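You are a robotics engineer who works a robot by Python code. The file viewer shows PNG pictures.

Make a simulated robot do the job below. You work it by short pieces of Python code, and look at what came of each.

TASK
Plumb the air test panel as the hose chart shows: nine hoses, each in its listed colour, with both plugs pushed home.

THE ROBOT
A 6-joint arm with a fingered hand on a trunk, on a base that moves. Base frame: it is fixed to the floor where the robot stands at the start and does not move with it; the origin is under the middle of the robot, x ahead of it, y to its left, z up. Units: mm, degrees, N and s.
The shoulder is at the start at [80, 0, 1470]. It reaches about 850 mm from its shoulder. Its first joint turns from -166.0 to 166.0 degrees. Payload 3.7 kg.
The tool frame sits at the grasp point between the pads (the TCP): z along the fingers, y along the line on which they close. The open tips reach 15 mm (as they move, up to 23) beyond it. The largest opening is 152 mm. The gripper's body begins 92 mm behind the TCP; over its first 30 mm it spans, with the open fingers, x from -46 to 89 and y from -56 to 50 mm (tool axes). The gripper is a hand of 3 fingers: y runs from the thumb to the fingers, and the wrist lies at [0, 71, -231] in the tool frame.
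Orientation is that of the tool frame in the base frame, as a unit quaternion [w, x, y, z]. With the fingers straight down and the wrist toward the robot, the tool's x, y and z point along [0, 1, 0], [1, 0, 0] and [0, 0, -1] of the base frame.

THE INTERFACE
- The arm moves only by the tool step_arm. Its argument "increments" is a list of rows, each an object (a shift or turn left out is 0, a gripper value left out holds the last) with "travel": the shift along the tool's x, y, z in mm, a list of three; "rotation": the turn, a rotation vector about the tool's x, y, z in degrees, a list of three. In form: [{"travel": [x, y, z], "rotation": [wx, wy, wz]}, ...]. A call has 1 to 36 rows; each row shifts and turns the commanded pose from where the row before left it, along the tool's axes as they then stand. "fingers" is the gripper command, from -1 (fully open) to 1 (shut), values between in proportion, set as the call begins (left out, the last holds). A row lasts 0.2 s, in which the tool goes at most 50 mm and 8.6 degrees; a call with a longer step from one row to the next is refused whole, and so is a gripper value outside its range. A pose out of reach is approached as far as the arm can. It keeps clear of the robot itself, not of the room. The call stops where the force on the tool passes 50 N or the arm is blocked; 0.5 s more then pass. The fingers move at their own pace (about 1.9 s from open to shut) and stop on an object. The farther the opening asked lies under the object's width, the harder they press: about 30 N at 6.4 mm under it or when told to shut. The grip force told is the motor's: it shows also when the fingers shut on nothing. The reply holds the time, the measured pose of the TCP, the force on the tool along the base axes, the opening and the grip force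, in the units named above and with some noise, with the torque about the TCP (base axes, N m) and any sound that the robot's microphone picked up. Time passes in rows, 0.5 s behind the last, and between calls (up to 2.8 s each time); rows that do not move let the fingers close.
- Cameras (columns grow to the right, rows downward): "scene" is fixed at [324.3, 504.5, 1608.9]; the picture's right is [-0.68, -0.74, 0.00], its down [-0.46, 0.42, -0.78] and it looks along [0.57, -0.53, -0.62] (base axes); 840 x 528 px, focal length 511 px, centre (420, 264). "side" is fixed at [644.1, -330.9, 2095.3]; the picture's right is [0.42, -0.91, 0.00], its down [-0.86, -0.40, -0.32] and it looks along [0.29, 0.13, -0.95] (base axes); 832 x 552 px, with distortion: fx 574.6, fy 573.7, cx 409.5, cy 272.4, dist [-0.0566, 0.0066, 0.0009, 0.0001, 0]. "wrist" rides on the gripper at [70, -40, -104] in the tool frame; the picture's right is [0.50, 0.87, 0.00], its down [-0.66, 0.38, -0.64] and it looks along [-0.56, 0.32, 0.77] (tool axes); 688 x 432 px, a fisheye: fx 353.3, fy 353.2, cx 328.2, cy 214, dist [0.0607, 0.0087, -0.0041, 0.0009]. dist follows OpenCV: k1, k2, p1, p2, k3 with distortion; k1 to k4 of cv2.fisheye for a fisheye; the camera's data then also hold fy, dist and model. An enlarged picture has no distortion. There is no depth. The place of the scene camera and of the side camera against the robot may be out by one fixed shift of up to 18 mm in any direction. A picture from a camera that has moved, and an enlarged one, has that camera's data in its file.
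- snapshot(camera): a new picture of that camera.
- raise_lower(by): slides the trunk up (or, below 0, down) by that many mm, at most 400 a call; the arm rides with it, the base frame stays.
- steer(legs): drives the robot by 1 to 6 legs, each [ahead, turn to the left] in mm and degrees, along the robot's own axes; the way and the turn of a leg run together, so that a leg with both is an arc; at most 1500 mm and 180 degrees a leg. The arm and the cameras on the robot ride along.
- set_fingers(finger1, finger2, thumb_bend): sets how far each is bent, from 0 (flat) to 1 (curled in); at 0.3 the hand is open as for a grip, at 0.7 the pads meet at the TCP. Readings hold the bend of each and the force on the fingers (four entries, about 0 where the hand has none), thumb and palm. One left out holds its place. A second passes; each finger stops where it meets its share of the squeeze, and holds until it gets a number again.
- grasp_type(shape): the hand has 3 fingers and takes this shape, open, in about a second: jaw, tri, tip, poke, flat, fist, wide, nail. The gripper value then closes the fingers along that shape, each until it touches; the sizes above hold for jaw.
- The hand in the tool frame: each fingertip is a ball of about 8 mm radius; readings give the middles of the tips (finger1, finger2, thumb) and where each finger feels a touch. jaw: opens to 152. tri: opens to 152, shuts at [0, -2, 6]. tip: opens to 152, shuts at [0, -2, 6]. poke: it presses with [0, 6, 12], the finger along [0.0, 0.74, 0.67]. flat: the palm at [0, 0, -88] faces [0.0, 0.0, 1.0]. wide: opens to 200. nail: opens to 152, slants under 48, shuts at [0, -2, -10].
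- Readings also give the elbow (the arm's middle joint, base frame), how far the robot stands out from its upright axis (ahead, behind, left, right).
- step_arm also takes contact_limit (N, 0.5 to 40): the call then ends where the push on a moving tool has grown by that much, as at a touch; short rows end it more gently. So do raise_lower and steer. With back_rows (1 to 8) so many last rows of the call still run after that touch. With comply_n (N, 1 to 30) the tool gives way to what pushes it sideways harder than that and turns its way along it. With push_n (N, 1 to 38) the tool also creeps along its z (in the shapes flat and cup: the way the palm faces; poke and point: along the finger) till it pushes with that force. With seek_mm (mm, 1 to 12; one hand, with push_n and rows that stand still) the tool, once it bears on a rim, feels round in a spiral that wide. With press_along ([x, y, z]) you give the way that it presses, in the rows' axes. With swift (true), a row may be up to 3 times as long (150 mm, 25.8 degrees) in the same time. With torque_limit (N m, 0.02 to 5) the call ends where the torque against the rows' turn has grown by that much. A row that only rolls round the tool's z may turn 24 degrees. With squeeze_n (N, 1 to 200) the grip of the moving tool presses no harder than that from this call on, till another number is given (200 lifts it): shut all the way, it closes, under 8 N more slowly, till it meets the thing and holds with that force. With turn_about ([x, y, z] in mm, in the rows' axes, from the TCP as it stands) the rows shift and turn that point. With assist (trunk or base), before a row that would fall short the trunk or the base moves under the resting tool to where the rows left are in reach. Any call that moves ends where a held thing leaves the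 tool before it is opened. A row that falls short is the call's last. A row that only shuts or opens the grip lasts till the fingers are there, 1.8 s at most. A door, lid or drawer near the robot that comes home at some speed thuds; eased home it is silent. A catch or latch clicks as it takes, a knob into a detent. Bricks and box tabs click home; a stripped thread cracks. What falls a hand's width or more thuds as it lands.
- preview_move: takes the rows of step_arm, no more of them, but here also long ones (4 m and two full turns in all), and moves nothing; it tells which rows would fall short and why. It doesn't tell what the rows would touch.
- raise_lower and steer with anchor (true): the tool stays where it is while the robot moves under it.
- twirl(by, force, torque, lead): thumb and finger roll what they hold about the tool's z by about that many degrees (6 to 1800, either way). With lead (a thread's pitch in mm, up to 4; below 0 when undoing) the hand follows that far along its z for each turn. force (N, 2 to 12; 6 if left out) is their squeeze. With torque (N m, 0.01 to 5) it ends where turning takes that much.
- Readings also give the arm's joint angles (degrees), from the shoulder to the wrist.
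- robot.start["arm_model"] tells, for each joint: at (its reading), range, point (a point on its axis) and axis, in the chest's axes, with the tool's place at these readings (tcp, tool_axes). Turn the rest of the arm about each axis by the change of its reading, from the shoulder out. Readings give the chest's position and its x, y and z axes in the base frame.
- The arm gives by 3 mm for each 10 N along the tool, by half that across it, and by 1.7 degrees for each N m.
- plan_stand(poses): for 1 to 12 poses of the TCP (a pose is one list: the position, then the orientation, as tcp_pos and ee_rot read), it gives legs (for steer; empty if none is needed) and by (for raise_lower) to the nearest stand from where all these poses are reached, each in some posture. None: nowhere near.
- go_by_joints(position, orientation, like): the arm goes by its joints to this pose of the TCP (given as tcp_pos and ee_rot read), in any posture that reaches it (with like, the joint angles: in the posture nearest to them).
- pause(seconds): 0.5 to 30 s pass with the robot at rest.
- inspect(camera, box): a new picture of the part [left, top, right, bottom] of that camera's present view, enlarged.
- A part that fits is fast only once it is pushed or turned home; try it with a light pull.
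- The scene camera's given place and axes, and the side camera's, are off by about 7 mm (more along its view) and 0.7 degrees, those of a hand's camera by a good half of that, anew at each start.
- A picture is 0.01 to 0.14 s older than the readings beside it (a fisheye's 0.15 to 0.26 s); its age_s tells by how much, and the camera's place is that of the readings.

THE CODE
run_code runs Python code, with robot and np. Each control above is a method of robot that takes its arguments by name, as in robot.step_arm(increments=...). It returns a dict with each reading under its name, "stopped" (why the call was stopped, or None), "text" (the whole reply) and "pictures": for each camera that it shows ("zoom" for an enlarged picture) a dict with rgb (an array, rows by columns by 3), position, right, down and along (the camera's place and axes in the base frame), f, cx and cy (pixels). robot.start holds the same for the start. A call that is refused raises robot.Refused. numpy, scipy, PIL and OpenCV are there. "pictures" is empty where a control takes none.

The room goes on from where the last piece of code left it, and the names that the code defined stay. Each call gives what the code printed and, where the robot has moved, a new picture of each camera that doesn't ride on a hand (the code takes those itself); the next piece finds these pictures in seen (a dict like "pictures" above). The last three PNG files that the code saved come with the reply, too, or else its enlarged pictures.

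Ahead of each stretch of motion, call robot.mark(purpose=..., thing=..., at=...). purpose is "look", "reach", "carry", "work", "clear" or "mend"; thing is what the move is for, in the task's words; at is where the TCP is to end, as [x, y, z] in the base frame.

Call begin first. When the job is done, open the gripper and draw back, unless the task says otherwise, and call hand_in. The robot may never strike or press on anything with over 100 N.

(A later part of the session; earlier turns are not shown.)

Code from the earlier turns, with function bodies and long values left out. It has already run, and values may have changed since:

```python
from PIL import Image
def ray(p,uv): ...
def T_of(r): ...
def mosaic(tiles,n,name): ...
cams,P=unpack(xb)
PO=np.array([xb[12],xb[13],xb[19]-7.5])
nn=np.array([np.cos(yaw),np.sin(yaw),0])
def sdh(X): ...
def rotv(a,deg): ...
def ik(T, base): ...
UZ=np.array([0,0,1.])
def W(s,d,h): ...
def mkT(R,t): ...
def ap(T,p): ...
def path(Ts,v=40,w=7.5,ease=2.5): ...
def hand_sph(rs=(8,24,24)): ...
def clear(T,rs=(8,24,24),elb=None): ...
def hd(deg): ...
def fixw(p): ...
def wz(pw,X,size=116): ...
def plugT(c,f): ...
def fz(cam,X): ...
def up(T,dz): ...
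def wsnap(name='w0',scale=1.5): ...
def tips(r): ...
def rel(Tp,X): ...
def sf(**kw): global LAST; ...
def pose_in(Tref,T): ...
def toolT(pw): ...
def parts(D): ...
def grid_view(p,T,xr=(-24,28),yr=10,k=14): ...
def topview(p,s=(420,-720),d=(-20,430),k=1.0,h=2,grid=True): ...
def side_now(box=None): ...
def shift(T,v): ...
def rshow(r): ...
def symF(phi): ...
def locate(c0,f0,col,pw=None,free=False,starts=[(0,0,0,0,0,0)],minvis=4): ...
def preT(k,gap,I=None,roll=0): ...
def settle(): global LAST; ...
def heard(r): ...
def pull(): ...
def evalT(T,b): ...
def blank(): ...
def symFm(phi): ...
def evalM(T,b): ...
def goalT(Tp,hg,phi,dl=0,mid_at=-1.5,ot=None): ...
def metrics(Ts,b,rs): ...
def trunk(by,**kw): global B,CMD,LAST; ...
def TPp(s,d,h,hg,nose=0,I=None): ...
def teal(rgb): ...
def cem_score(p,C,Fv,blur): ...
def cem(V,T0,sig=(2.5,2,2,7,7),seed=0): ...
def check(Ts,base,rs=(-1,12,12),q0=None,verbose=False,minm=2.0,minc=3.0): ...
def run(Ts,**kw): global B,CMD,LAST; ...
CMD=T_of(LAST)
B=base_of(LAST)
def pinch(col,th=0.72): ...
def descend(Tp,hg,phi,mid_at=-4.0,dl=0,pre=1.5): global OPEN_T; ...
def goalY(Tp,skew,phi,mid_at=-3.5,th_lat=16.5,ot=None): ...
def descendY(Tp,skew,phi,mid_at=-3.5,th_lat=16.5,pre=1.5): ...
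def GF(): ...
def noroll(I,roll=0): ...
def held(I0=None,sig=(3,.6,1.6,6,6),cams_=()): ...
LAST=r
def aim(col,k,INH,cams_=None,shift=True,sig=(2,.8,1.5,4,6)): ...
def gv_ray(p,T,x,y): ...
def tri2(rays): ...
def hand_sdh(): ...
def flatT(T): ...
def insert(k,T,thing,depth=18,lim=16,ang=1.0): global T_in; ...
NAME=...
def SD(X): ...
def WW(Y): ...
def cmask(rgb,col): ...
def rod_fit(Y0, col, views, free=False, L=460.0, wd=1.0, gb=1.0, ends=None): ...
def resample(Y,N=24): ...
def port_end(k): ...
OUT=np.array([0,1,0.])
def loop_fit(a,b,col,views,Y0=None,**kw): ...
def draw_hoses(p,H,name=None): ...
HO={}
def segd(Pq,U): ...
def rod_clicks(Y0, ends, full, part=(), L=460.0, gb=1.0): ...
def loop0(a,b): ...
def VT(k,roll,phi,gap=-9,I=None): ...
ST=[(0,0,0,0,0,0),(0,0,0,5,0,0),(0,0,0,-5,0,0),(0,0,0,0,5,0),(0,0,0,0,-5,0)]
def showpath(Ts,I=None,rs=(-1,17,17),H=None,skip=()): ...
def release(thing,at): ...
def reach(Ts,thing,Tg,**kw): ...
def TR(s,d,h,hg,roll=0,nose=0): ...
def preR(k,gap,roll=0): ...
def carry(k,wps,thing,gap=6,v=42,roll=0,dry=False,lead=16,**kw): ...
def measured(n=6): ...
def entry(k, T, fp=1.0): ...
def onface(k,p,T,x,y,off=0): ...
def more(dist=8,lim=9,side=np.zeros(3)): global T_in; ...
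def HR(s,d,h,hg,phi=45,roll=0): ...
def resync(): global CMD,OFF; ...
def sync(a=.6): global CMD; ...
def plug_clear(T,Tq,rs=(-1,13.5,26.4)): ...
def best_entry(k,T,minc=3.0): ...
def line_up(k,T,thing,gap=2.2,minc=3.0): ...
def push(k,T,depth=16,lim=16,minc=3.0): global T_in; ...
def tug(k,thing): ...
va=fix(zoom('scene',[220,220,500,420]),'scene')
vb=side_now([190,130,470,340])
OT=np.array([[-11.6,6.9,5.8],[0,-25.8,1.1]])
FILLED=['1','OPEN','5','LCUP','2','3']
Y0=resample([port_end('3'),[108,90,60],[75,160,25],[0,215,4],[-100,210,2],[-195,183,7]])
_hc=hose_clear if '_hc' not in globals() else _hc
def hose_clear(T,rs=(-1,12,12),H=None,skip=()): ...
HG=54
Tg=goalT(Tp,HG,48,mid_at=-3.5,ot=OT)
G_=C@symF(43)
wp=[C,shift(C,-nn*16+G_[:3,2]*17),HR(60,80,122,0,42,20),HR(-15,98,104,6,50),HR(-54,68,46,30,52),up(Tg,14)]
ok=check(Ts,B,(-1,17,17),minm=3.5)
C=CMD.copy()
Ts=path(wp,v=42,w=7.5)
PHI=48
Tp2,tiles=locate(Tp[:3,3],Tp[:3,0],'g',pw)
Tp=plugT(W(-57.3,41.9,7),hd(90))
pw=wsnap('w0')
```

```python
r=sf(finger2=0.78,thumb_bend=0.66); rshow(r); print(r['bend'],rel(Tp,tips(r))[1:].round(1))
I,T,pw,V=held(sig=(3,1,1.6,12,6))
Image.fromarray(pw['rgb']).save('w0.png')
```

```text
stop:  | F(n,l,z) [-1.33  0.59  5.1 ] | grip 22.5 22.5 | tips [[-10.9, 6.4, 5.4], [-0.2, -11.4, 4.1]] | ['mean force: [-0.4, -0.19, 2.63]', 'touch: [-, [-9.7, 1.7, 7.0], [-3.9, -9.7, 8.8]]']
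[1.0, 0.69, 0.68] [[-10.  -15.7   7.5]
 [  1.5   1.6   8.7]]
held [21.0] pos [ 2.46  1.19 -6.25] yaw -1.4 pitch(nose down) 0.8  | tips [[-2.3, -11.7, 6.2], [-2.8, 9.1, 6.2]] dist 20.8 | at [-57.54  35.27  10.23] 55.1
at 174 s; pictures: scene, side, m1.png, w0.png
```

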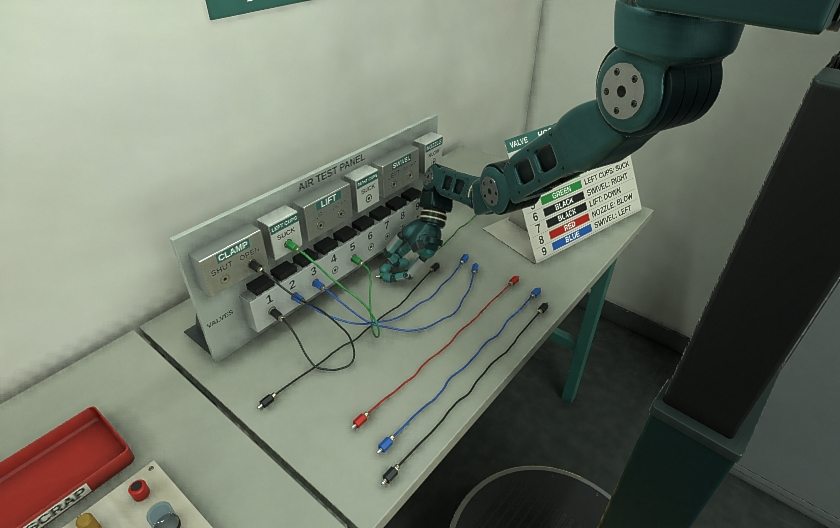

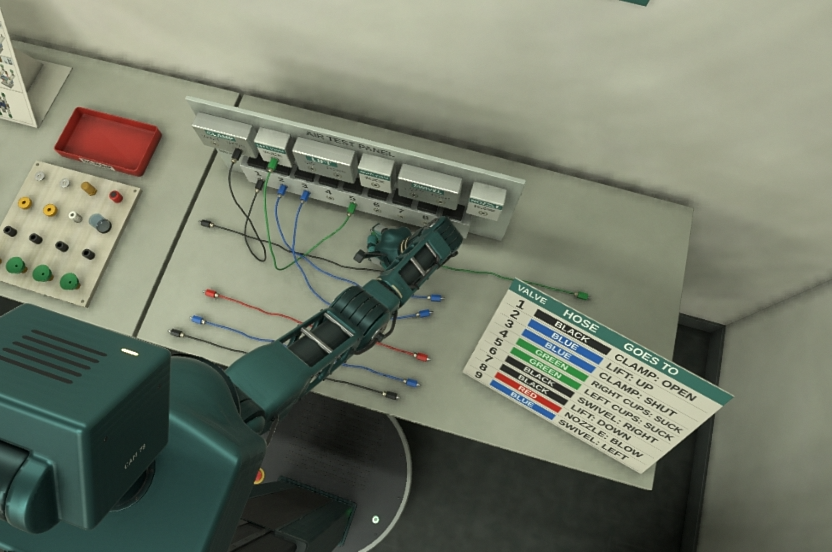

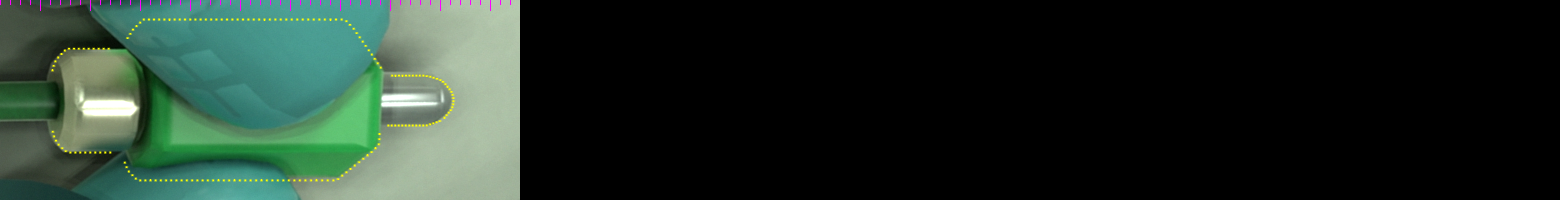

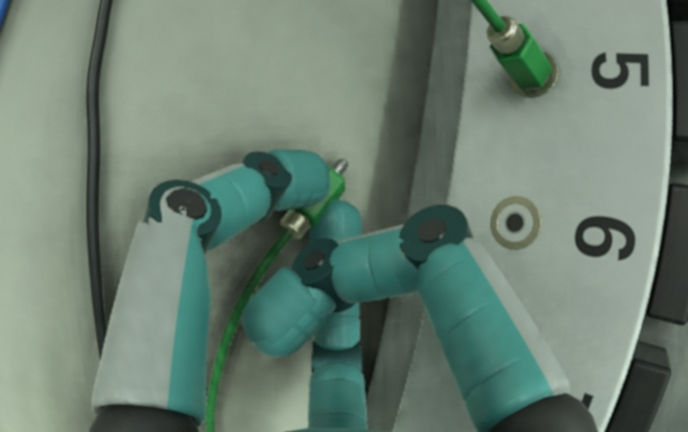

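```python
def droop(I,deg=6,slide=(1,-1,-1)):
    G=GF(); return G@mkT(rotv([0,1,0],-deg),np.array(slide,float))@np.linalg.inv(G)@I
INH=droop(I); print(pose_in(GF(),INH)); resync()
wps=[shift(CMD,UZ*11-nn*5),TR(-52,70,42,30,0,10),TR(-25,100,88,10,0,8),TR(35,88,105,2,5,3)]
Ts=carry('4',wps,'',roll=8,dry=True,lead=16,gap=7)
```

```text
pos [ 4.1   0.19 -6.96] yaw -1.4 pitch(nose down) -5.2 roll 0.1
offset [ 0.1 -1.6  3.2] [-0.   0.1  0.5]
OK rows 13 margin (4.2, 1, [21.0, 29.0, 56.0, 32.0, -111.0, -25.0]) jump 14.7 {'manif': (22.6, 'f2', 0), 'table': (10.3, 'f2', 0)}
[-56.  36.  12.] 54 m 9 ((10.3, 'f2'), 'table') {}
[-55.  46.  24.] 51 m 4 ((22.3, 'f2'), 'table') {}
[-54.  53.  30.] 45 m 4 ((28.0, 'f2'), 'table') {}
[-53.  60.  34.] 38 m 6 ((31.8, 'th'), 'table') {}
[-52.  68.  40.] 32 m 9 ((37.0, 'th'), 'table') {}
[-49.  79.  52.] 25 m 11 ((48.9, 'th'), 'table') {}
[-41.  91.  68.] 18 m 14 ((65.2, 'th'), 'table') {}
[-28. 100.  86.] 11 m 17 ((83.4, 'th'), 'table') {}
[ 3. 96. 99.] 5 m 17 ((89.8, 'f2'), 'manif') {}
[ 39.  85. 103.] 2 m 20 ((79.9, 'f2'), 'manif') {}
[53. 58. 80.] 0 m 25 ((52.5, 'f2'), 'manif') {}
[55. 36. 75.] 0 m 28 ((30.4, 'f2'), 'manif') {'5': (12, 'f2', 33)}
[55. 28. 75.] 0 m 28 ((22.6, 'f2'), 'manif') {'5': (12, 'f2', 26)}
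[55. 12. 75.] 0 m 29 ((6.6, 'f2'), 'manif') {'5': (13, 'f2', 13), 'P5': (12, 'f2'), 'P3': (14, 'th')}
at 174 s; pictures: none.png
```

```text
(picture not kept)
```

```python
r=carry('4',wps,'green plug to valve 4',roll=8,lead=16,gap=7); resync()
I,T,pw,V=aim('g','4',INH)
```

```text
OK rows 13 margin (4.2, 1, [21.0, 29.0, 56.0, 32.0, -111.0, -25.0]) jump 14.7 {'manif': (22.6, 'f2', 0), 'table': (10.3, 'f2', 0)}
stop:  | F(n,l,z) [-0.07 -0.5  -0.2 ] | grip 18.9 18.5 | tips [[-10.9, 6.4, 5.4], [0.1, -11.9, 5.1]] | ['touch: [-, [-11.1, 1.3, 8.6], [-5.4, -8.5, 11.8]]']
offset [ 0.6 -0.1  0.3] [0.  0.2 0.2]
 port off [ 1.54 -0.94]; port off [-3.92 -1.04]; port off [-0.05  0.  ];['side', 'scene']
   [16.9, 12.3, 7.4] to port: pos [-30.61  -0.88   1.48] yaw -1.9 pitch(nose down) -1.0 TIP [-9.63 -1.56  1.85]
   [16.9, 12.2, 7.4] to port: pos [-30.6   -0.91   1.42] yaw -1.9 pitch(nose down) -1.0 TIP [-9.61 -1.62  1.77]
 in pinch pos [ 0.93  0.7  -7.5 ] yaw -1.5 pitch(nose down) -6.6
at 177 s; pictures: scene, side, m1.png
```

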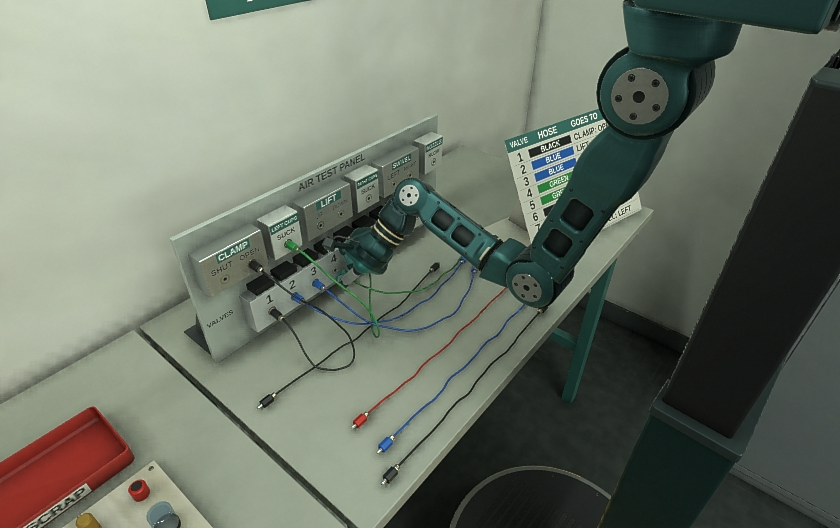

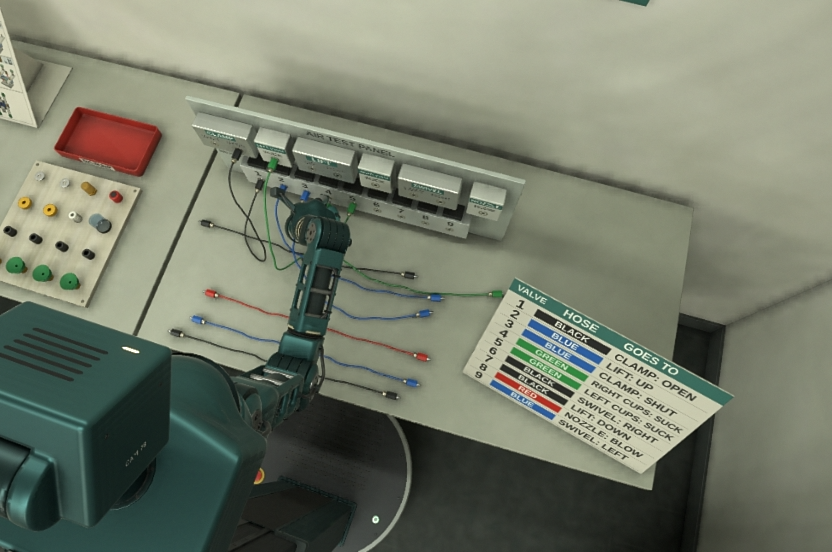

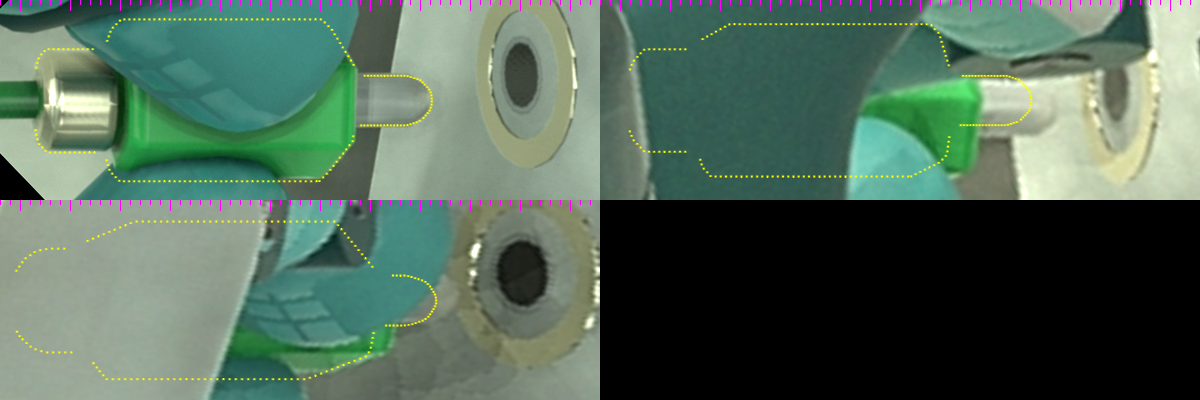

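```python
def tip_manual(k,T,V,pts):
    # pts: per view (tip x,y, hole x,y) in tile pixels (tile 600 wide, 10 px/mm), or None
    rays=[]
    for p,q in zip(V,pts):
        if q is None: continue
        o,d=gv_ray(p,T,q[0]/10-22,10-q[1]/10); 
        if q[2] is not None:
            o2,d2=gv_ray(p,T,q[2]/10-22,10-q[3]/10); v=P[k]-o2; o=o+(v-d2*(v@d2))
        rays.append((o,d))
    X,e=tri2(rays); print('tip',rel(plugT(P[k],nn),X).round(2),e); T2=T.copy(); T2[:3,3]+=X-ap(T,[21,0,0]); return T2
T2=tip_manual('4',T,V,[(431,101,521,75),(455,113,517,97),None])
T3=tip_manual('4',T,V,[(431,101,521,75),(455,113,517,97),(455,110,523,72)])
print(pose_in(GF(),np.linalg.inv(toolT(pw))@T2))
Image.fromarray(np.hstack([grid_view(p,T2,xr=(0,38),yr=10,k=12) for p in V])).save('m1.png')
```

```text
tip [-8.11 -2.04  1.24] [1.04, 1.04]
tip [-8.32 -1.99  2.53] [1.47, 0.79, 0.74]
pos [ 2.51  0.16 -7.92] yaw -1.5 pitch(nose down) -6.6 roll 0.2
at 177 s; pictures: m1.png
```

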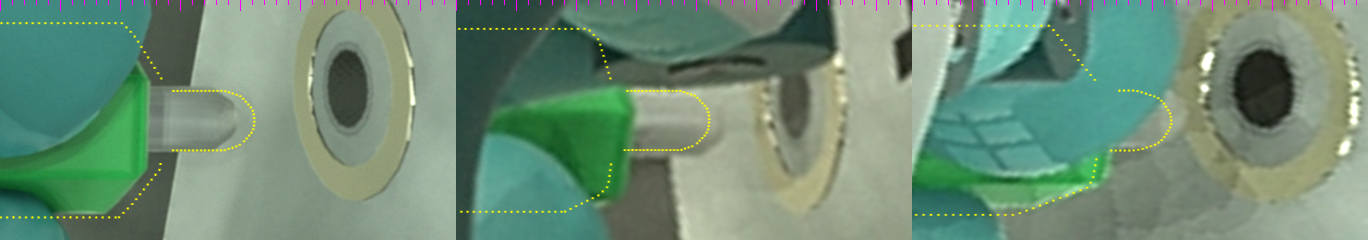

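```python
print(pw.get('age_s'),{k:v for k,v in pw.items() if k not in('rgb',)})
I,T,pw,V=aim('g','4',np.linalg.inv(toolT(pw))@T2,cams_=['side']); print(pw.get('age_s'))
```

```text
0.182 {'position': array([ 992.7,  106.5, 1048.9]), 'right': array([ 0.71, -0.45,  0.54]), 'down': array([-0.62, -0.77,  0.16]), 'along': array([ 0.34, -0.45, -0.82]), 'f': 353.3, 'cx': 328.2, 'cy': 214.0, 'fy': 353.2, 'dist': array([ 0.06,  0.01, -0.  ,  0.  ]), 'model': 'fisheye', 'age_s': 0.182}
 port off [ 1.5  -0.95]; port off [-3.96 -1.25];['side']
   [16.7, 12.1] to port: pos [-30.56  -1.07   1.15] yaw -1.5 pitch(nose down) -1.9 TIP [-9.58 -1.63  1.83]
   [16.7, 12.1] to port: pos [-30.58  -1.09   1.1 ] yaw -1.5 pitch(nose down) -2.0 TIP [-9.6  -1.63  1.82]
 in pinch pos [ 1.02  0.47 -7.81] yaw -1.0 pitch(nose down) -7.4
0.182
at 177 s; pictures: m1.png
```

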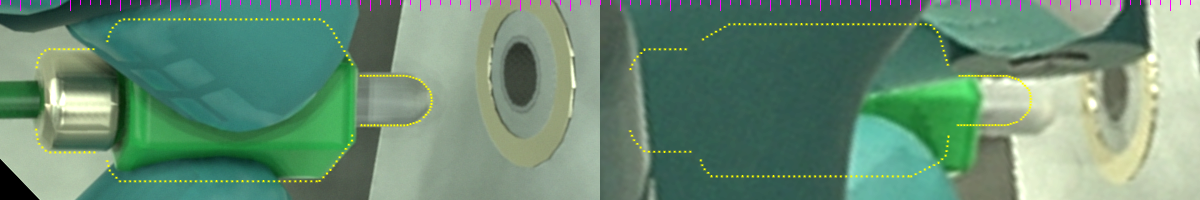

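```python
def set_tip(k,T,t): T2=T.copy(); T2[:3,3]+=ap(plugT(P[k],nn),t)-ap(T,[21,0,0]); return T2
def line_up(k,T,thing,gap=2.2,minc=3.0):
    fn=best_entry(k,T,minc)
    robot.mark(purpose='work',thing='push %s home in %s'%(thing,NAME.get(k,'valve '+k)),at=[float(a) for a in (fn(9)@fn.E)[:3,3]])
    Ts=path([CMD,fn(-gap)],v=3.5,w=3.5,ease=0); r=run(Ts+Ts[-1:]); rshow(r)
T=set_tip('4',T,[-7.2,-2.0,1.3]); INH=np.linalg.inv(T_of(LAST))@T
line_up('4',T,'the green plug')
I,T,pw,V=aim('g','4',INH,cams_=['side'])
```

```text
pitch err 2.0 yaw err 1.3 side shift 0.0
fp 1 ((4.8, 'f2'), 'manif') margin 25.9 {}
stop:  | F(n,l,z) [-0.92 -0.07 -0.6 ] | grip 18.9 18.5 | tips [[-10.9, 6.4, 5.4], [0.1, -11.9, 5.1]] | ['touch: [-, [-10.4, 1.1, 8.6], [-5.0, -8.7, 11.0]]']
 port off [-0.65 -0.71]; port off [-4.69 -1.46];['side']
   [17.4, 14.3] to port: pos [-24.34   1.01   1.44] yaw 2.1 pitch(nose down) -5.8 TIP [-3.47  1.78  3.57]
   [17.4, 14.2] to port: pos [-24.34   0.99   1.37] yaw 2.2 pitch(nose down) -6.0 TIP [-3.47  1.79  3.58]
 in pinch pos [ 3.32  0.24 -5.38] yaw 1.9 pitch(nose down) -12.3
at 177 s; pictures: scene, side, m1.png
```

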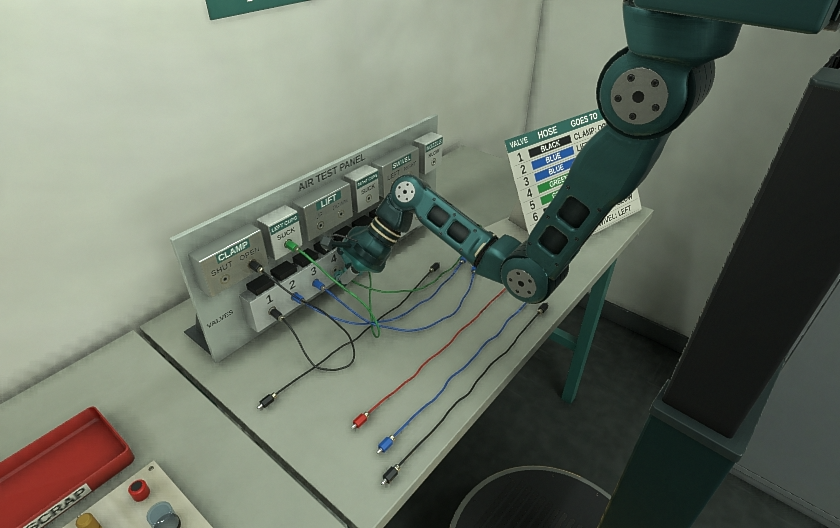

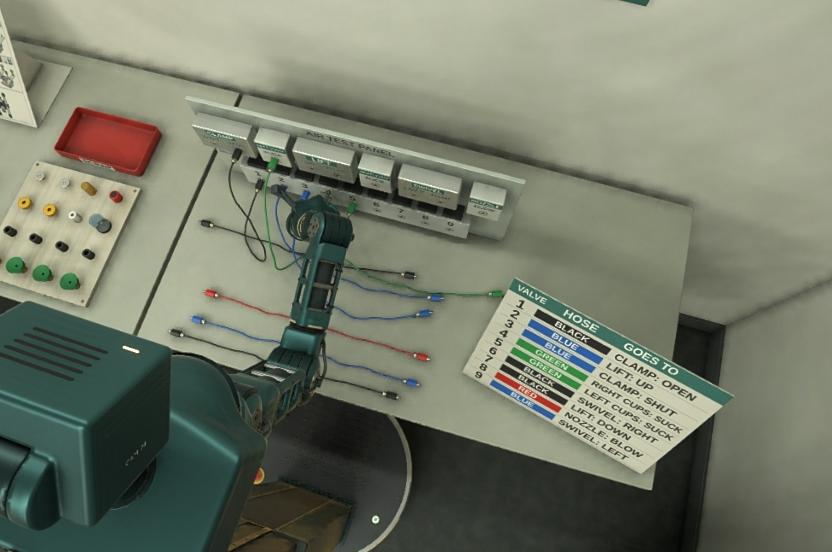

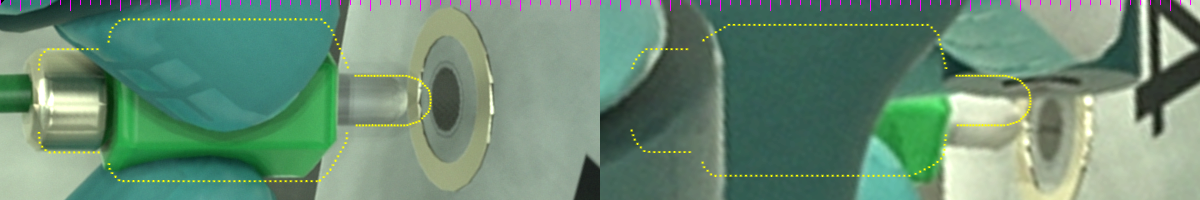

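```python
T2=tip_manual('4',T,V,[(416,101,445,99),(430,121,450,129)])
T2[:3,:3]=(T_of(LAST)@INH)[:3,:3]; T2=set_tip('4',T2,rel(plugT(P['4'],nn),ap(tip_manual('4',T,V,[(416,101,445,99),(430,121,450,129)]),[21,0,0])))
V3=V+[fz('scene',P['4'])]
Image.fromarray(np.hstack([grid_view(p,T2,xr=(4,32),yr=9,k=16) for p in V3])).save('m1.png')
```

```text
tip [-3.03  0.3   1.04] [0.52, 0.52]
tip [-3.03  0.3   1.04] [0.52, 0.52]
at 177 s; pictures: m1.png
```

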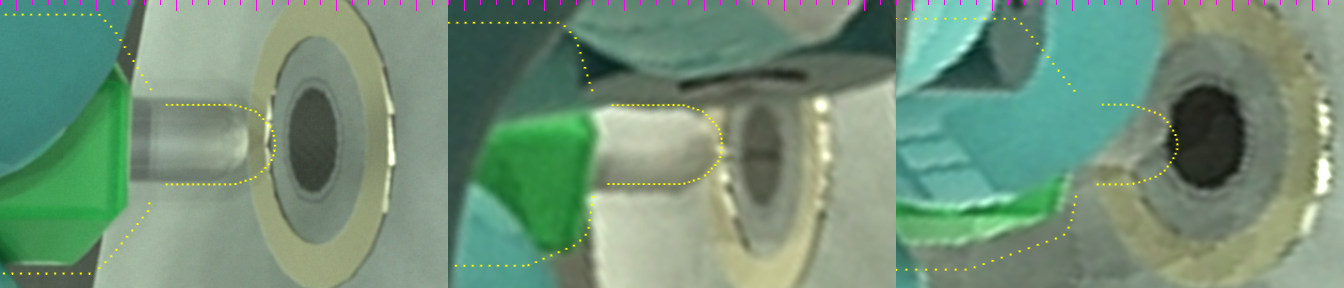

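```python
T=set_tip('4',T2,[-3.2,0.4,0.8])
ok=push('4',T,depth=15.5,lim=14); print(ok)
if ok: tug('4','the green plug')
def look_in(k):
    pw=wsnap(None); Tk=plugT(P[k]-12*nn,nn); V=[fixw(wz(pw,P[k]-8*nn,150))]; Image.fromarray(grid_view(V[0],Tk,xr=(-26,26),yr=12,k=10)).save('m1.png')
look_in('4')
```

```text
pitch err 0.5 yaw err 0.1 side shift 0.0
fp 1 ((4.9, 'f2'), 'manif') margin 25.9 {}
STOPPED stopped in row 10: the force on the tool changed by as much as was asked; the commanded pose now lies on the row's line, as far along as the tool got
stop: stopped in row 10: the force on the tool changed by as much  | F(n,l,z) [-2.66  1.18  0.1 ] | grip 19.5 19.9 | tips [[-11.0, 6.3, 3.7], [-0.1, -10.4, 4.1]] | ['touch: [-, [-10.5, 1.9, 9.1], [-4.0, -8.7, 9.9]]']
f1 force 0.1 tip depth by TCP 6.7
False
at 180 s; pictures: scene, side, m1.png
```

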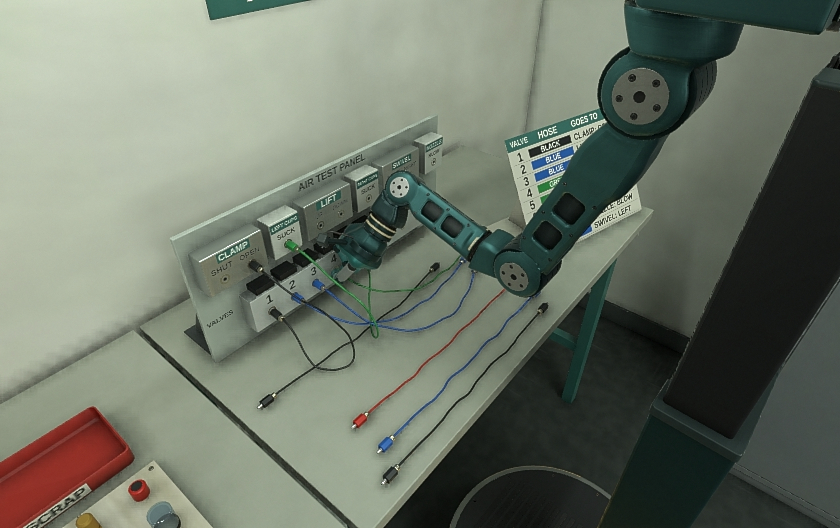

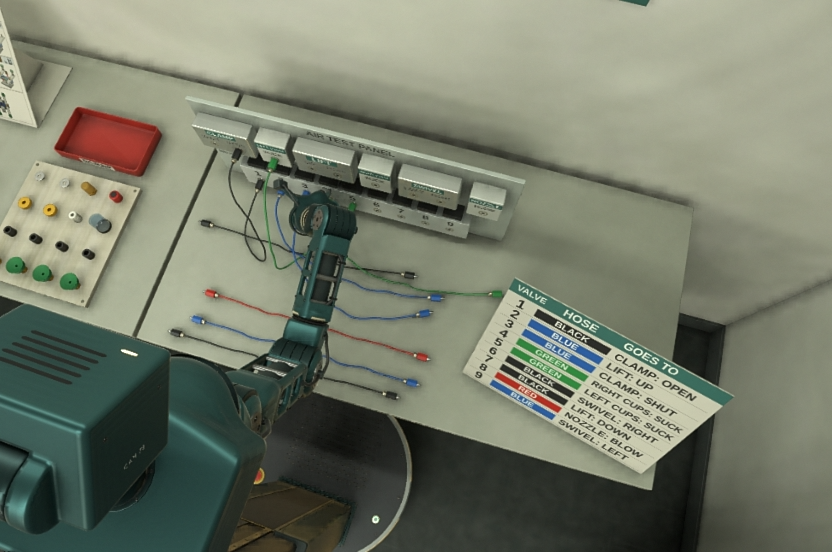

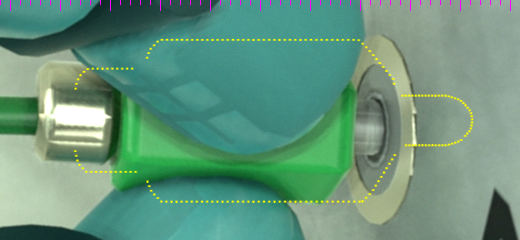

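```python
ok=more(14,18); print(ok)
if ok: tug('4','the green plug')
look_in('4')
```

```text
stop:  | F(n,l,z) [-17.83  -0.41   5.4 ] | grip 20.7 20.3 | tips [[-10.3, 7.3, 3.6], [-0.1, -10.4, 4.1]] | ['touch: [-, [-10.4, 2.3, 8.3], [-4.4, -8.3, 10.2]]', 'heard: snap']
went 4.8 f1 0.0
True
pull 4.5 N, moved -1.0 []
holds True
at 183 s; pictures: scene, side, m1.png
```

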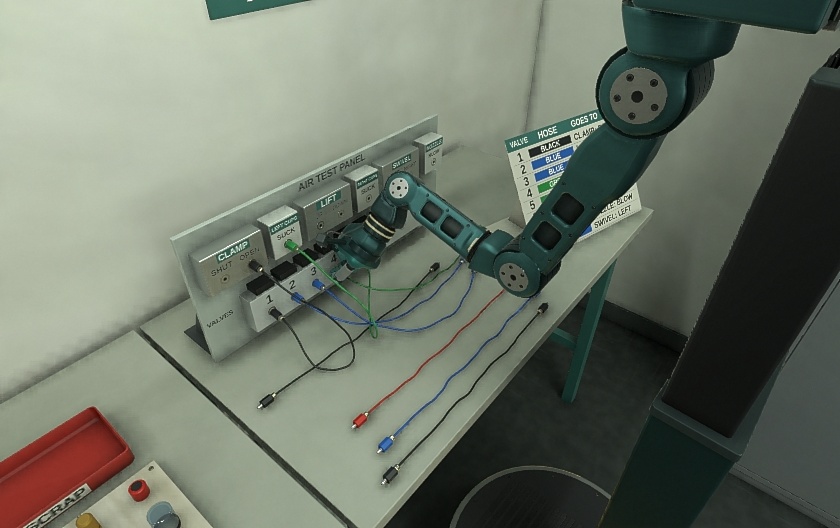

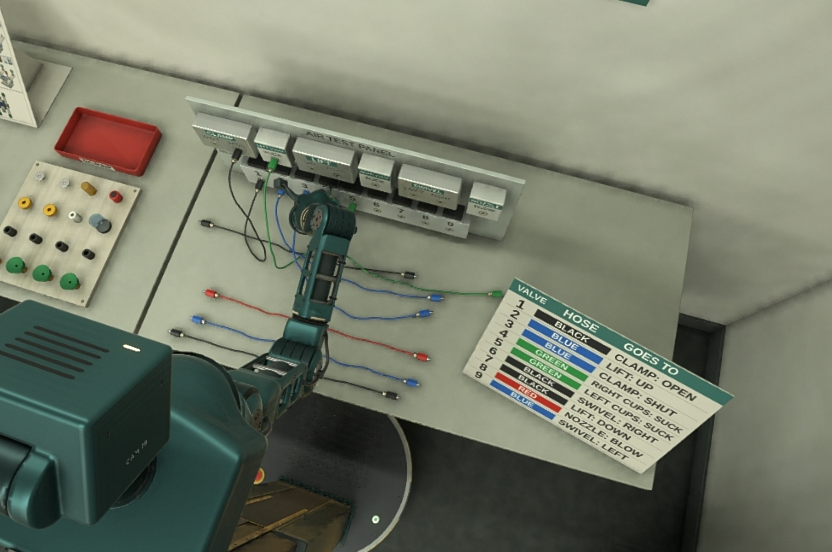

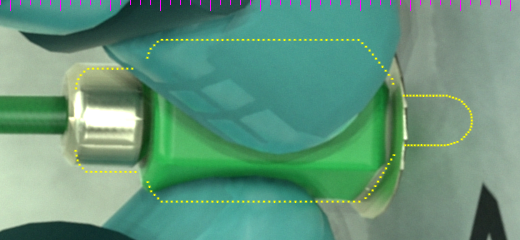

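```python
p=side_now([330,230,560,382]); im=topview(p,s=(20,-460),d=(20,300),k=2.2); Image.fromarray(im).save('t0.png')
Tg1,t1=locate(W(-358,90,7),hd(-80),'g',starts=ST); Tb3,t2=locate(W(-232,140,7),hd(-80),'b',starts=ST); Tb2,t3=locate(W(-212,177,7),hd(-65),'b',starts=ST); mosaic(t1+t2+t3,5,'m1')
```

```text
plug at [-358.73   93.14    6.9 ] heading -74.1 roll,pitch [6.17 1.74] ['side'] [101] [0.1]
plug at [-230.5   139.55    7.12] heading -77.8 roll,pitch [4.3  1.38] ['side', 'scene'] [104, 38] [0.08, 0.22]
plug at [-215.44  180.34    7.13] heading -61.1 roll,pitch [-47.94  -0.67] ['side', 'scene'] [95, 17] [0.16, 0.28]
at 183 s; pictures: t0.png, m1.png
```

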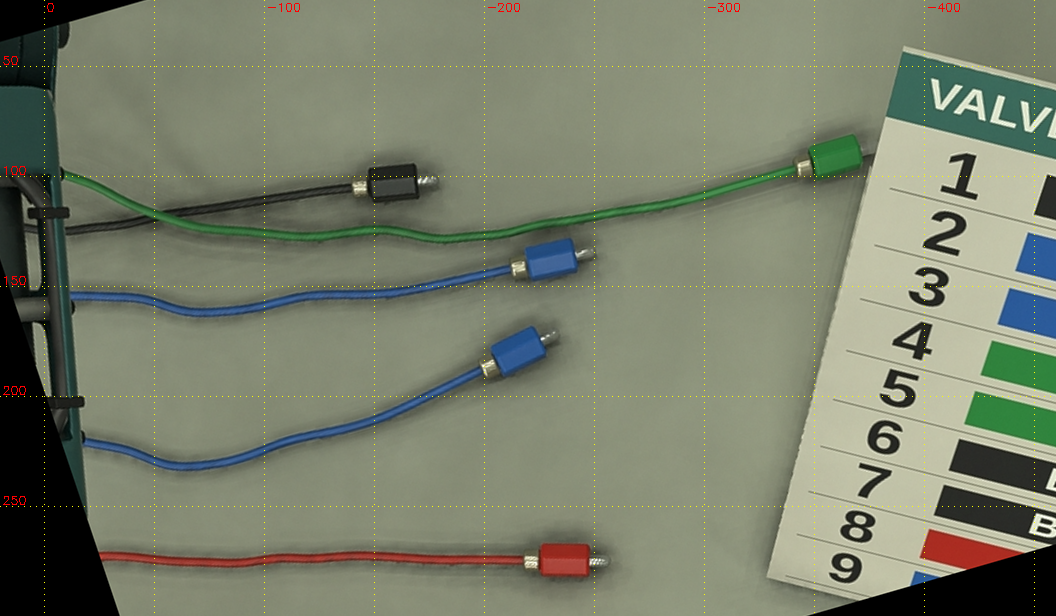

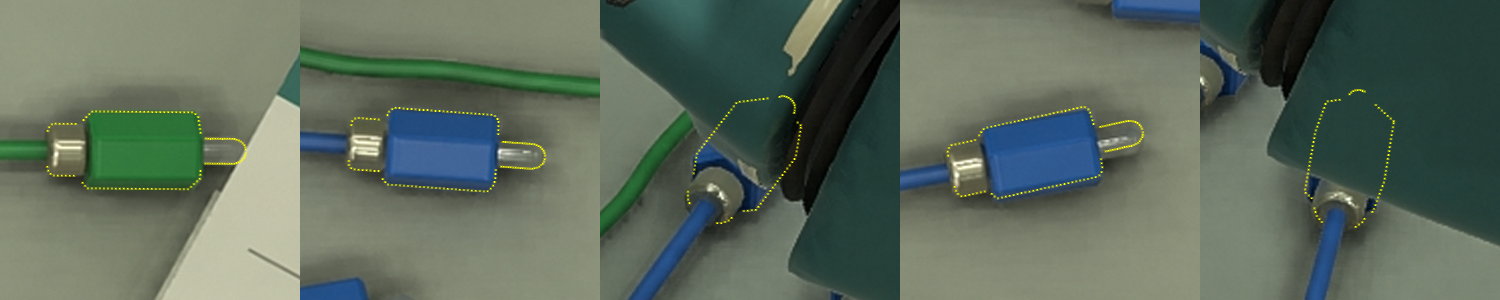

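```python
Tg1,Tb3,Tb2=flatT(Tg1),flatT(Tb3),flatT(Tb2)
def mg(T,cz):
    r=ik(T,(B[0],B[1],B[2],cz)); 
    if not r: return None
    q,m,_=r[0]; return int(min(m,q[2]-12))
CZ=(1407,1440,1460,1475)
for k in('SHUT','UP','DOWN','RCUP','LEFT','RIGHT','BLOW'):
    print(k,{roll:[mg(VT(k,roll,41,gap=5),cz) for cz in CZ] for roll in(-30,-15,0,15,30)})
for k in '6789': print(k,{roll:[mg(VT(k,roll,40),cz) for cz in CZ] for roll in(0,20,45)})
for nm,(s,d,h_) in dict(g1R=(-359,93,-74),b3R=(-230,140,-78),b2R=(-215,180,-61),k2R=(-158,103,-84),rR=(-237,276,-90),b1R=(-231,333,-90),k1R=(-196,372,-90),k2L=(325,114,90),rL=(200,240,100),b1L=(140,260,110),k1L=(230,310,115)).items():
    Tq=plugT(W(s,d,7),hd(h_)); print(nm,{sk:[mg(goalT(Tq,h_+sk,47,ot=OT),cz) for cz in CZ] for sk in((-15,0,15,30) if h_<0 else (0,-15,-30))})
blank()
```

```text
SHUT {-30: [16, 22, 25, 28], -15: [18, 23, 27, 30], 0: [24, 29, 33, 35], 15: [33, 38, 41, 42], 30: [41, 39, 38, 38]}
UP {-30: [-1, 4, 8, 11], -15: [0, 7, 10, 13], 0: [6, 11, 15, 17], 15: [12, 17, 19, 21], 30: [19, 21, 23, 25]}
DOWN {-30: [-3, 2, 6, 9], -15: [-1, 4, 8, 10], 0: [2, 7, 10, 13], 15: [7, 11, 14, 16], 30: [12, 15, 16, 18]}
RCUP {-30: [-5, 1, 5, 8], -15: [-5, 0, 4, 7], 0: [-2, 2, 5, 7], 15: [1, 4, 6, 8], 30: [4, 6, 8, 9]}
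LEFT {-30: [-6, 0, 4, 7], -15: [-7, -2, 1, 4], 0: [-6, -2, 0, 2], 15: [-3, 0, 1, 2], 30: [-1, 0, 1, 2]}
RIGHT {-30: [-5, 0, 4, 7], -15: [-8, -3, 0, 2], 0: [-8, -4, -1, 0], 15: [-6, -3, -1, 0], 30: [-5, -3, -1, 0]}
BLOW {-30: [-4, 1, 5, 8], -15: [-7, -2, 0, 2], 0: [-8, -4, -1, 0], 15: [-8, -4, -2, 0], 30: [-6, -3, 0, 3]}
6 {0: [17, 22, 26, 28], 20: [15, 19, 22, 24], 45: [12, 15, None, None]}
7 {0: [13, 19, 22, 25], 20: [11, 15, 18, 20], 45: [8, None, None, None]}
8 {0: [11, 16, 20, 22], 20: [8, 13, 16, 19], 45: [None, None, None, None]}
9 {0: [10, 15, 19, 22], 20: [8, 14, 3, None], 45: [None, None, None, None]}
g1R {-15: [37, 38, 40, 37], 0: [33, 35, 36, 37], 15: [33, 34, 35, 36], 30: [35, 36, 38, 39]}
b3R {-15: [23, 23, 24, 25], 0: [18, 18, 19, 20], 15: [15, 15, 16, 17], 30: [14, 15, 15, 16]}
b2R {-15: [10, 11, 11, 12], 0: [7, 8, 9, 9], 15: [7, 8, 9, 9], 30: [10, 11, 11, 12]}
k2R {-15: [16, 11, 7, 4], 0: [25, 26, 26, 26], 15: [19, 20, 21, 22], 30: [16, 17, 17, 18]}
rR {-15: [5, 6, 7, 8], 0: [0, 1, 1, 2], 15: [-3, -2, -1, 0], 30: [-3, -2, -1, -1]}
b1R {-15: [-3, -2, -1, 0], 0: [-8, -7, -6, -5], 15: [-11, -10, -9, -8], 30: [-10, -8, -7, -6]}
k1R {-15: [-11, -9, -8, -7], 0: [-17, -15, -14, -13], 15: [-20, -18, -17, -16], 30: [-17, -16, -14, -13]}
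k2L {0: [None, None, None, None], -15: [24, None, None, None], -30: [29, 33, 22, None]}
rL {0: [-6, 0, 5, 9], -15: [-1, 4, 8, 11], -30: [6, 12, 15, 18]}
b1L {0: [-13, -6, -1, 2], -15: [-11, -4, 0, 3], -30: [-5, 0, 4, 7]}
k1L {0: [-9, -2, 2, 5], -15: [-4, 1, 5, 8], -30: [2, 8, 12, 15]}
at 183 s; pictures: none.png
```

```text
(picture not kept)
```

```python
FILLED.append('4'); Tp=Tg1
for hg in(-65,-74,-82,-90,-98):
    G=goalT(Tp,hg,48,mid_at=-3.5,ot=OT); print(hg,evalT(G,B),evalT(up(G,15),B),clear(G,(-1,14,26))['chart'],SD(ap(G,OT)).round().tolist())
HG=-74; Tg=goalT(Tp,HG,48,mid_at=-3.5,ot=OT); C=T_of(LAST); G_=C@symF(48)
wp=[C,shift(C,-nn*16+G_[:3,2]*19),HR(0,85,128,-14,45),HR(-190,125,90,-52,48),HR(-328,112,40,-71,48),up(Tg,15)]
Ts=path(wp,v=42,w=7.5); print(check(Ts,B,(-1,17,17))); showpath(Ts); blank()
```

```text
-65 (32, (40.2, 'cam'), 'manif') (32, (43.4, 'cam'), 'manif') (51.8, 'wrist') [[-366.0, 108.0, 12.0], [-345.0, 81.0, 10.0]]
-74 (33, (32.4, 'cam'), 'manif') (32, (36.0, 'cam'), 'manif') (68.0, 'palm') [[-364.0, 110.0, 12.0], [-347.0, 79.0, 10.0]]
-82 (34, (29.0, 'cam'), 'manif') (34, (31.9, 'cam'), 'upper') (77.2, 'palm') [[-362.0, 111.0, 12.0], [-349.0, 78.0, 10.0]]
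-90 (37, (29.9, 'cam'), 'manif') (36, (26.5, 'cam'), 'upper') (86.6, 'palm') [[-359.0, 111.0, 12.0], [-352.0, 77.0, 10.0]]
-98 (40, (33.6, 'cam'), 'manif') (39, (22.6, 'cam'), 'upper') (96.0, 'palm') [[-357.0, 112.0, 12.0], [-354.0, 77.0, 10.0]]
OK rows 16 margin (14.4, 8, [10.0, -6.0, 120.0, 16.0, -76.0, 80.0]) jump 10.7 {'manif': (9.9, 'f2', 0), 'solen': (11.8, 'f1', 0), 'upper': (21.9, 'f1', 0), 'table': (17.1, 'f2', 15)}
True
[54. 18. 88.] 2 m 24 ((9.9, 'f2'), 'manif') {'P5': (12, 'f2'), 'P4': (3, 'f2')}
[ 50.  34. 105.] 2 m 21 ((25.4, 'f2'), 'manif') {}
[ 32.  61. 120.] -4 m 21 ((51.1, 'f1'), 'upper') {}
[ 12.  79. 127.] -11 m 22 ((71.4, 'f1'), 'upper') {}
[-16.  90. 127.] -18 m 19 ((83.1, 'f1'), 'upper') {}
[-47.  98. 124.] -25 m 17 ((91.1, 'th'), 'manif') {}
[-80. 106. 118.] -32 m 15 ((93.1, 'cam'), 'upper') {}
[-114.  113.  110.] -38 m 14 ((90.1, 'cam'), 'upper') {}
[-151.  119.  100.] -45 m 14 ((86.5, 'cam'), 'upper') {}
[-188.  125.   91.] -52 m 15 ((81.0, 'f2'), 'table') {}
[-225.  127.   79.] -57 m 16 ((69.8, 'f2'), 'table') {}
[-262.  124.   66.] -63 m 19 ((56.8, 'f2'), 'table') {}
[-298.  119.   52.] -67 m 23 ((42.8, 'f2'), 'table') {}
[-333.  111.   38.] -72 m 28 ((28.5, 'f2'), 'table') {}
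[-353.  102.   29.] -73 m 31 ((19.9, 'f2'), 'table') {}
[-359.   99.   27.] -74 m 32 ((17.1, 'f2'), 'table') {}
at 183 s; pictures: none.png
```

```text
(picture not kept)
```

```python
HG=-86; Tg=goalT(Tp,HG,48,mid_at=-4,ot=OT)
release('the green plug in valve 4',wp[1]); sync()
C=CMD.copy(); wp=[C,shift(C,-nn*16+G_[:3,2]*19),HR(0,85,128,-14,45),HR(-190,125,90,-56,48),HR(-326,110,40,-82,48),up(Tg,15)]
Ts=path(wp,v=42,w=7.5); PHI=48
reach(Ts+Ts[-1:],'other plug of the green hose of valve 4',Tg); resync()
pw=wsnap('w0')
Tp2,tiles=locate(Tp[:3,3],Tp[:3,0],'g',pw); mosaic(tiles,3,'m1')
print(rel(Tp,tips(LAST))[1:].round(1),LAST['bend'],LAST['joint angles'])
```

```text
stop:  | F(n,l,z) [-0.55 -2.45  0.4 ] | grip 2.6 0.0 | tips [[-11.9, 6.2, 5.7], [-0.5, -29.2, 3.0]] | ['mean force: [1.38, -0.61, 0.13]', 'touch: [-, [-10.1, 0.6, 8.0], -]']
sync [ 1.2  0.7 -0.7] [-0.  -0.6 -0.4] F [-0.2 -2.5  0.4]
OK rows 17 margin (14.6, 8, [8.0, -6.0, 120.0, 14.0, -75.0, 83.0]) jump 10.6 {'manif': (14.3, 'f2', 0), 'solen': (15.5, 'f1', 0), 'table': (17.1, 'f2', 15)}
stop:  | F(n,l,z) [ 0.54 -1.19 -0.2 ] | grip 0.1 0.0 | tips [[-12.1, 7.2, 5.9], [-0.5, -26.3, 0.4]] | []
offset [ 0.6  0.2 -1.4] [ 0.2 -0.  -0.3]
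plug at [-358.78   92.03    7.39] heading -72.5 roll,pitch [ 4.55 -3.14] [] [83] [0.19]
[[ -4.1 -17.6  18. ]
 [ -5.1  18.3  16.8]] [1.0, 0.67, 0.58] [25.5, 15.4, 0.0, 77.0, -0.6, -51.2, 103.8]
at 188 s; pictures: scene, side, w0.png, m1.png
```

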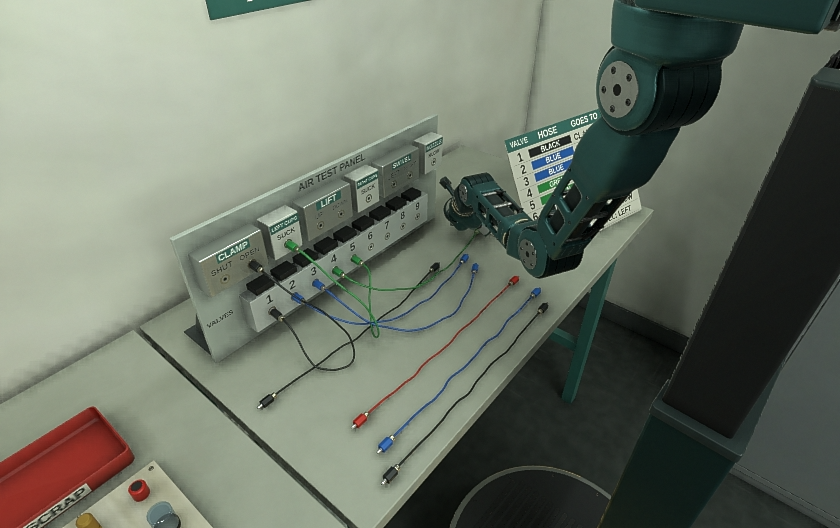

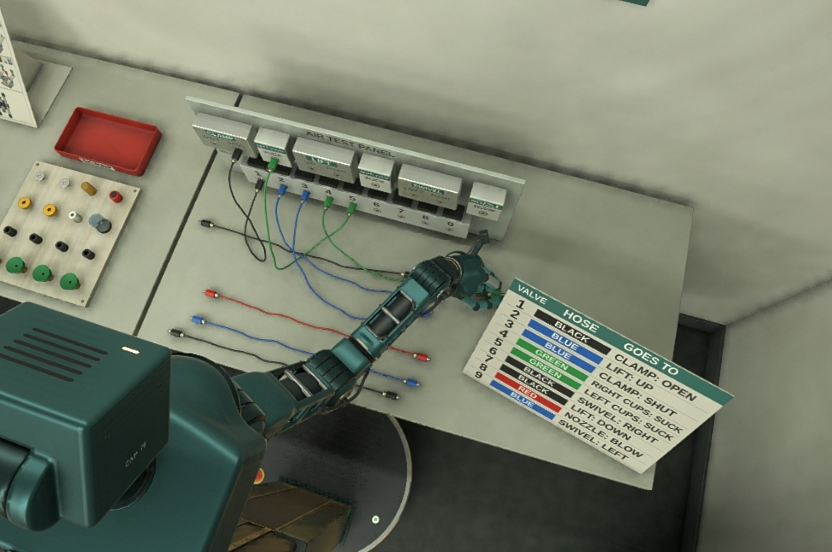

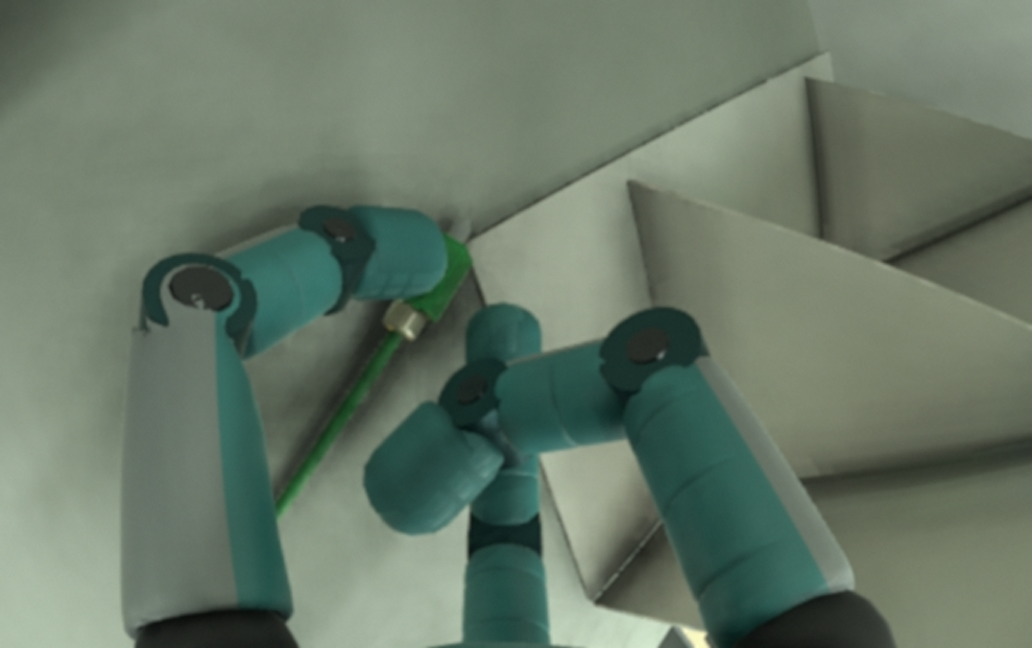

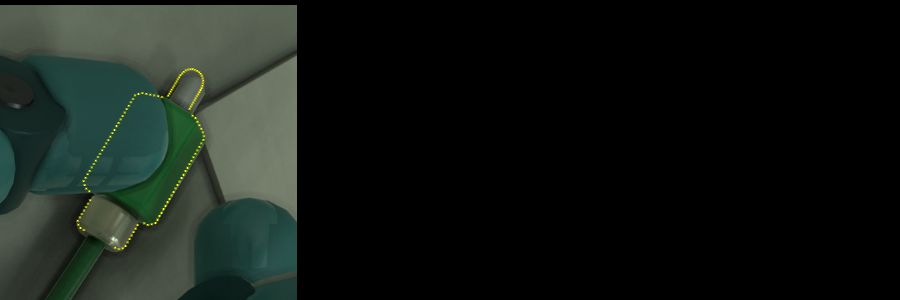

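```python
pf=fixw(pw)
for uv in((469,243),(485,300),(597,600),(828,53)):
    o,d=ray(pf,np.array(uv)/1.5); 
    print(uv,[sdh(o+d*((PO[2]+h_-o[2])/d[2])).round(1).tolist() for h_ in(0,3)])
Tp=plugT(W(-358.7,92.6,7),hd(-73.5))
for hg,dl_,ma in((-86,0.5,-4),(-90,1.5,-5),(-94,1.5,-5)):
    G=goalT(Tp,hg,48,mid_at=ma,dl=dl_,ot=np.array(LAST['fingertips'][1:])); print(hg,SD(ap(G,LAST['fingertips'][1:])).round(1).tolist())
blank()
```

```text
(469, 243) [[-378.9, 97.0, 0.0], [-377.2, 95.5, 3.0]]
(485, 300) [[-372.7, 115.7, 0.0], [-371.1, 113.8, 3.0]]
(597, 600) [[-332.4, 289.5, 0.0], [-331.8, 283.7, 3.0]]
(828, 53) [[-778.7, 199.5, 0.0], [-767.9, 195.7, 3.0]]
-86 [[-360.3, 110.6, 11.4], [-349.3, 76.5, 10.1]]
-90 [[-357.9, 110.3, 11.4], [-349.3, 75.5, 10.1]]
-94 [[-356.6, 110.5, 11.4], [-350.5, 75.2, 10.1]]
at 188 s; pictures: none.png
```

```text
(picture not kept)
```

```python
HG=-87
t=descend(Tp,HG,PHI,mid_at=-4.5,dl=1.0,pre=0.0); print(LAST['bend'])
pw0=wsnap(None)
def grab(Tp):
    global I,T,pw,V
    r=sf(finger2=0.78,thumb_bend=0.66); rshow(r); print(r['bend'],rel(Tp,tips(r))[1:].round(1))
    I,T,pw,V=held(sig=(3,1,1.6,12,6))
    Image.fromarray(np.hstack([pw0['rgb'][80:380,130:480],pw['rgb'][80:380,130:480]])).save('w0.png')
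if abs(t[0,1]+t[1,1])<8 and t[0,2]<6.5 and np.linalg.norm(LAST['ft_force'])<4: grab(Tp)
else: Image.fromarray(pw0['rgb']).save('w0.png')
```

```text
stop:  | F(n,l,z) [ 0.48 -0.88  0.2 ] | grip 0.0 0.0 | tips [[-12.1, 7.2, 5.9], [-0.5, -26.3, 0.4]] | []
tips at plug [[-4.8, -17.7, 6.4], [-5.0, 18.1, 5.2]]
[1.0, 0.67, 0.58]
stop:  | F(n,l,z) [-0.27  0.95  4.5 ] | grip 23.7 24.8 | tips [[-4.5, 2.4, 2.4], [-0.2, -17.1, 5.7]] | ['mean force: [-0.41, 1.08, 2.76]', 'touch: [-, [-4.9, -2.7, 10.9], [-4.3, -15.0, 10.9]]']
[1.0, 0.72, 0.66] [[-3.9 -8.8 13.5]
 [-0.9 10.1  6.9]]
held [15.2] pos [ 1.75  1.54 -5.22] yaw 11.1 pitch(nose down) 5.9 | tips [[-4.5, -11.0, 5.0], [-0.6, 8.9, 5.0]] dist 20.2 | at [-356.75   94.49   13.9 ] -73.3
at 190 s; pictures: scene, side, m1.png, w0.png
```

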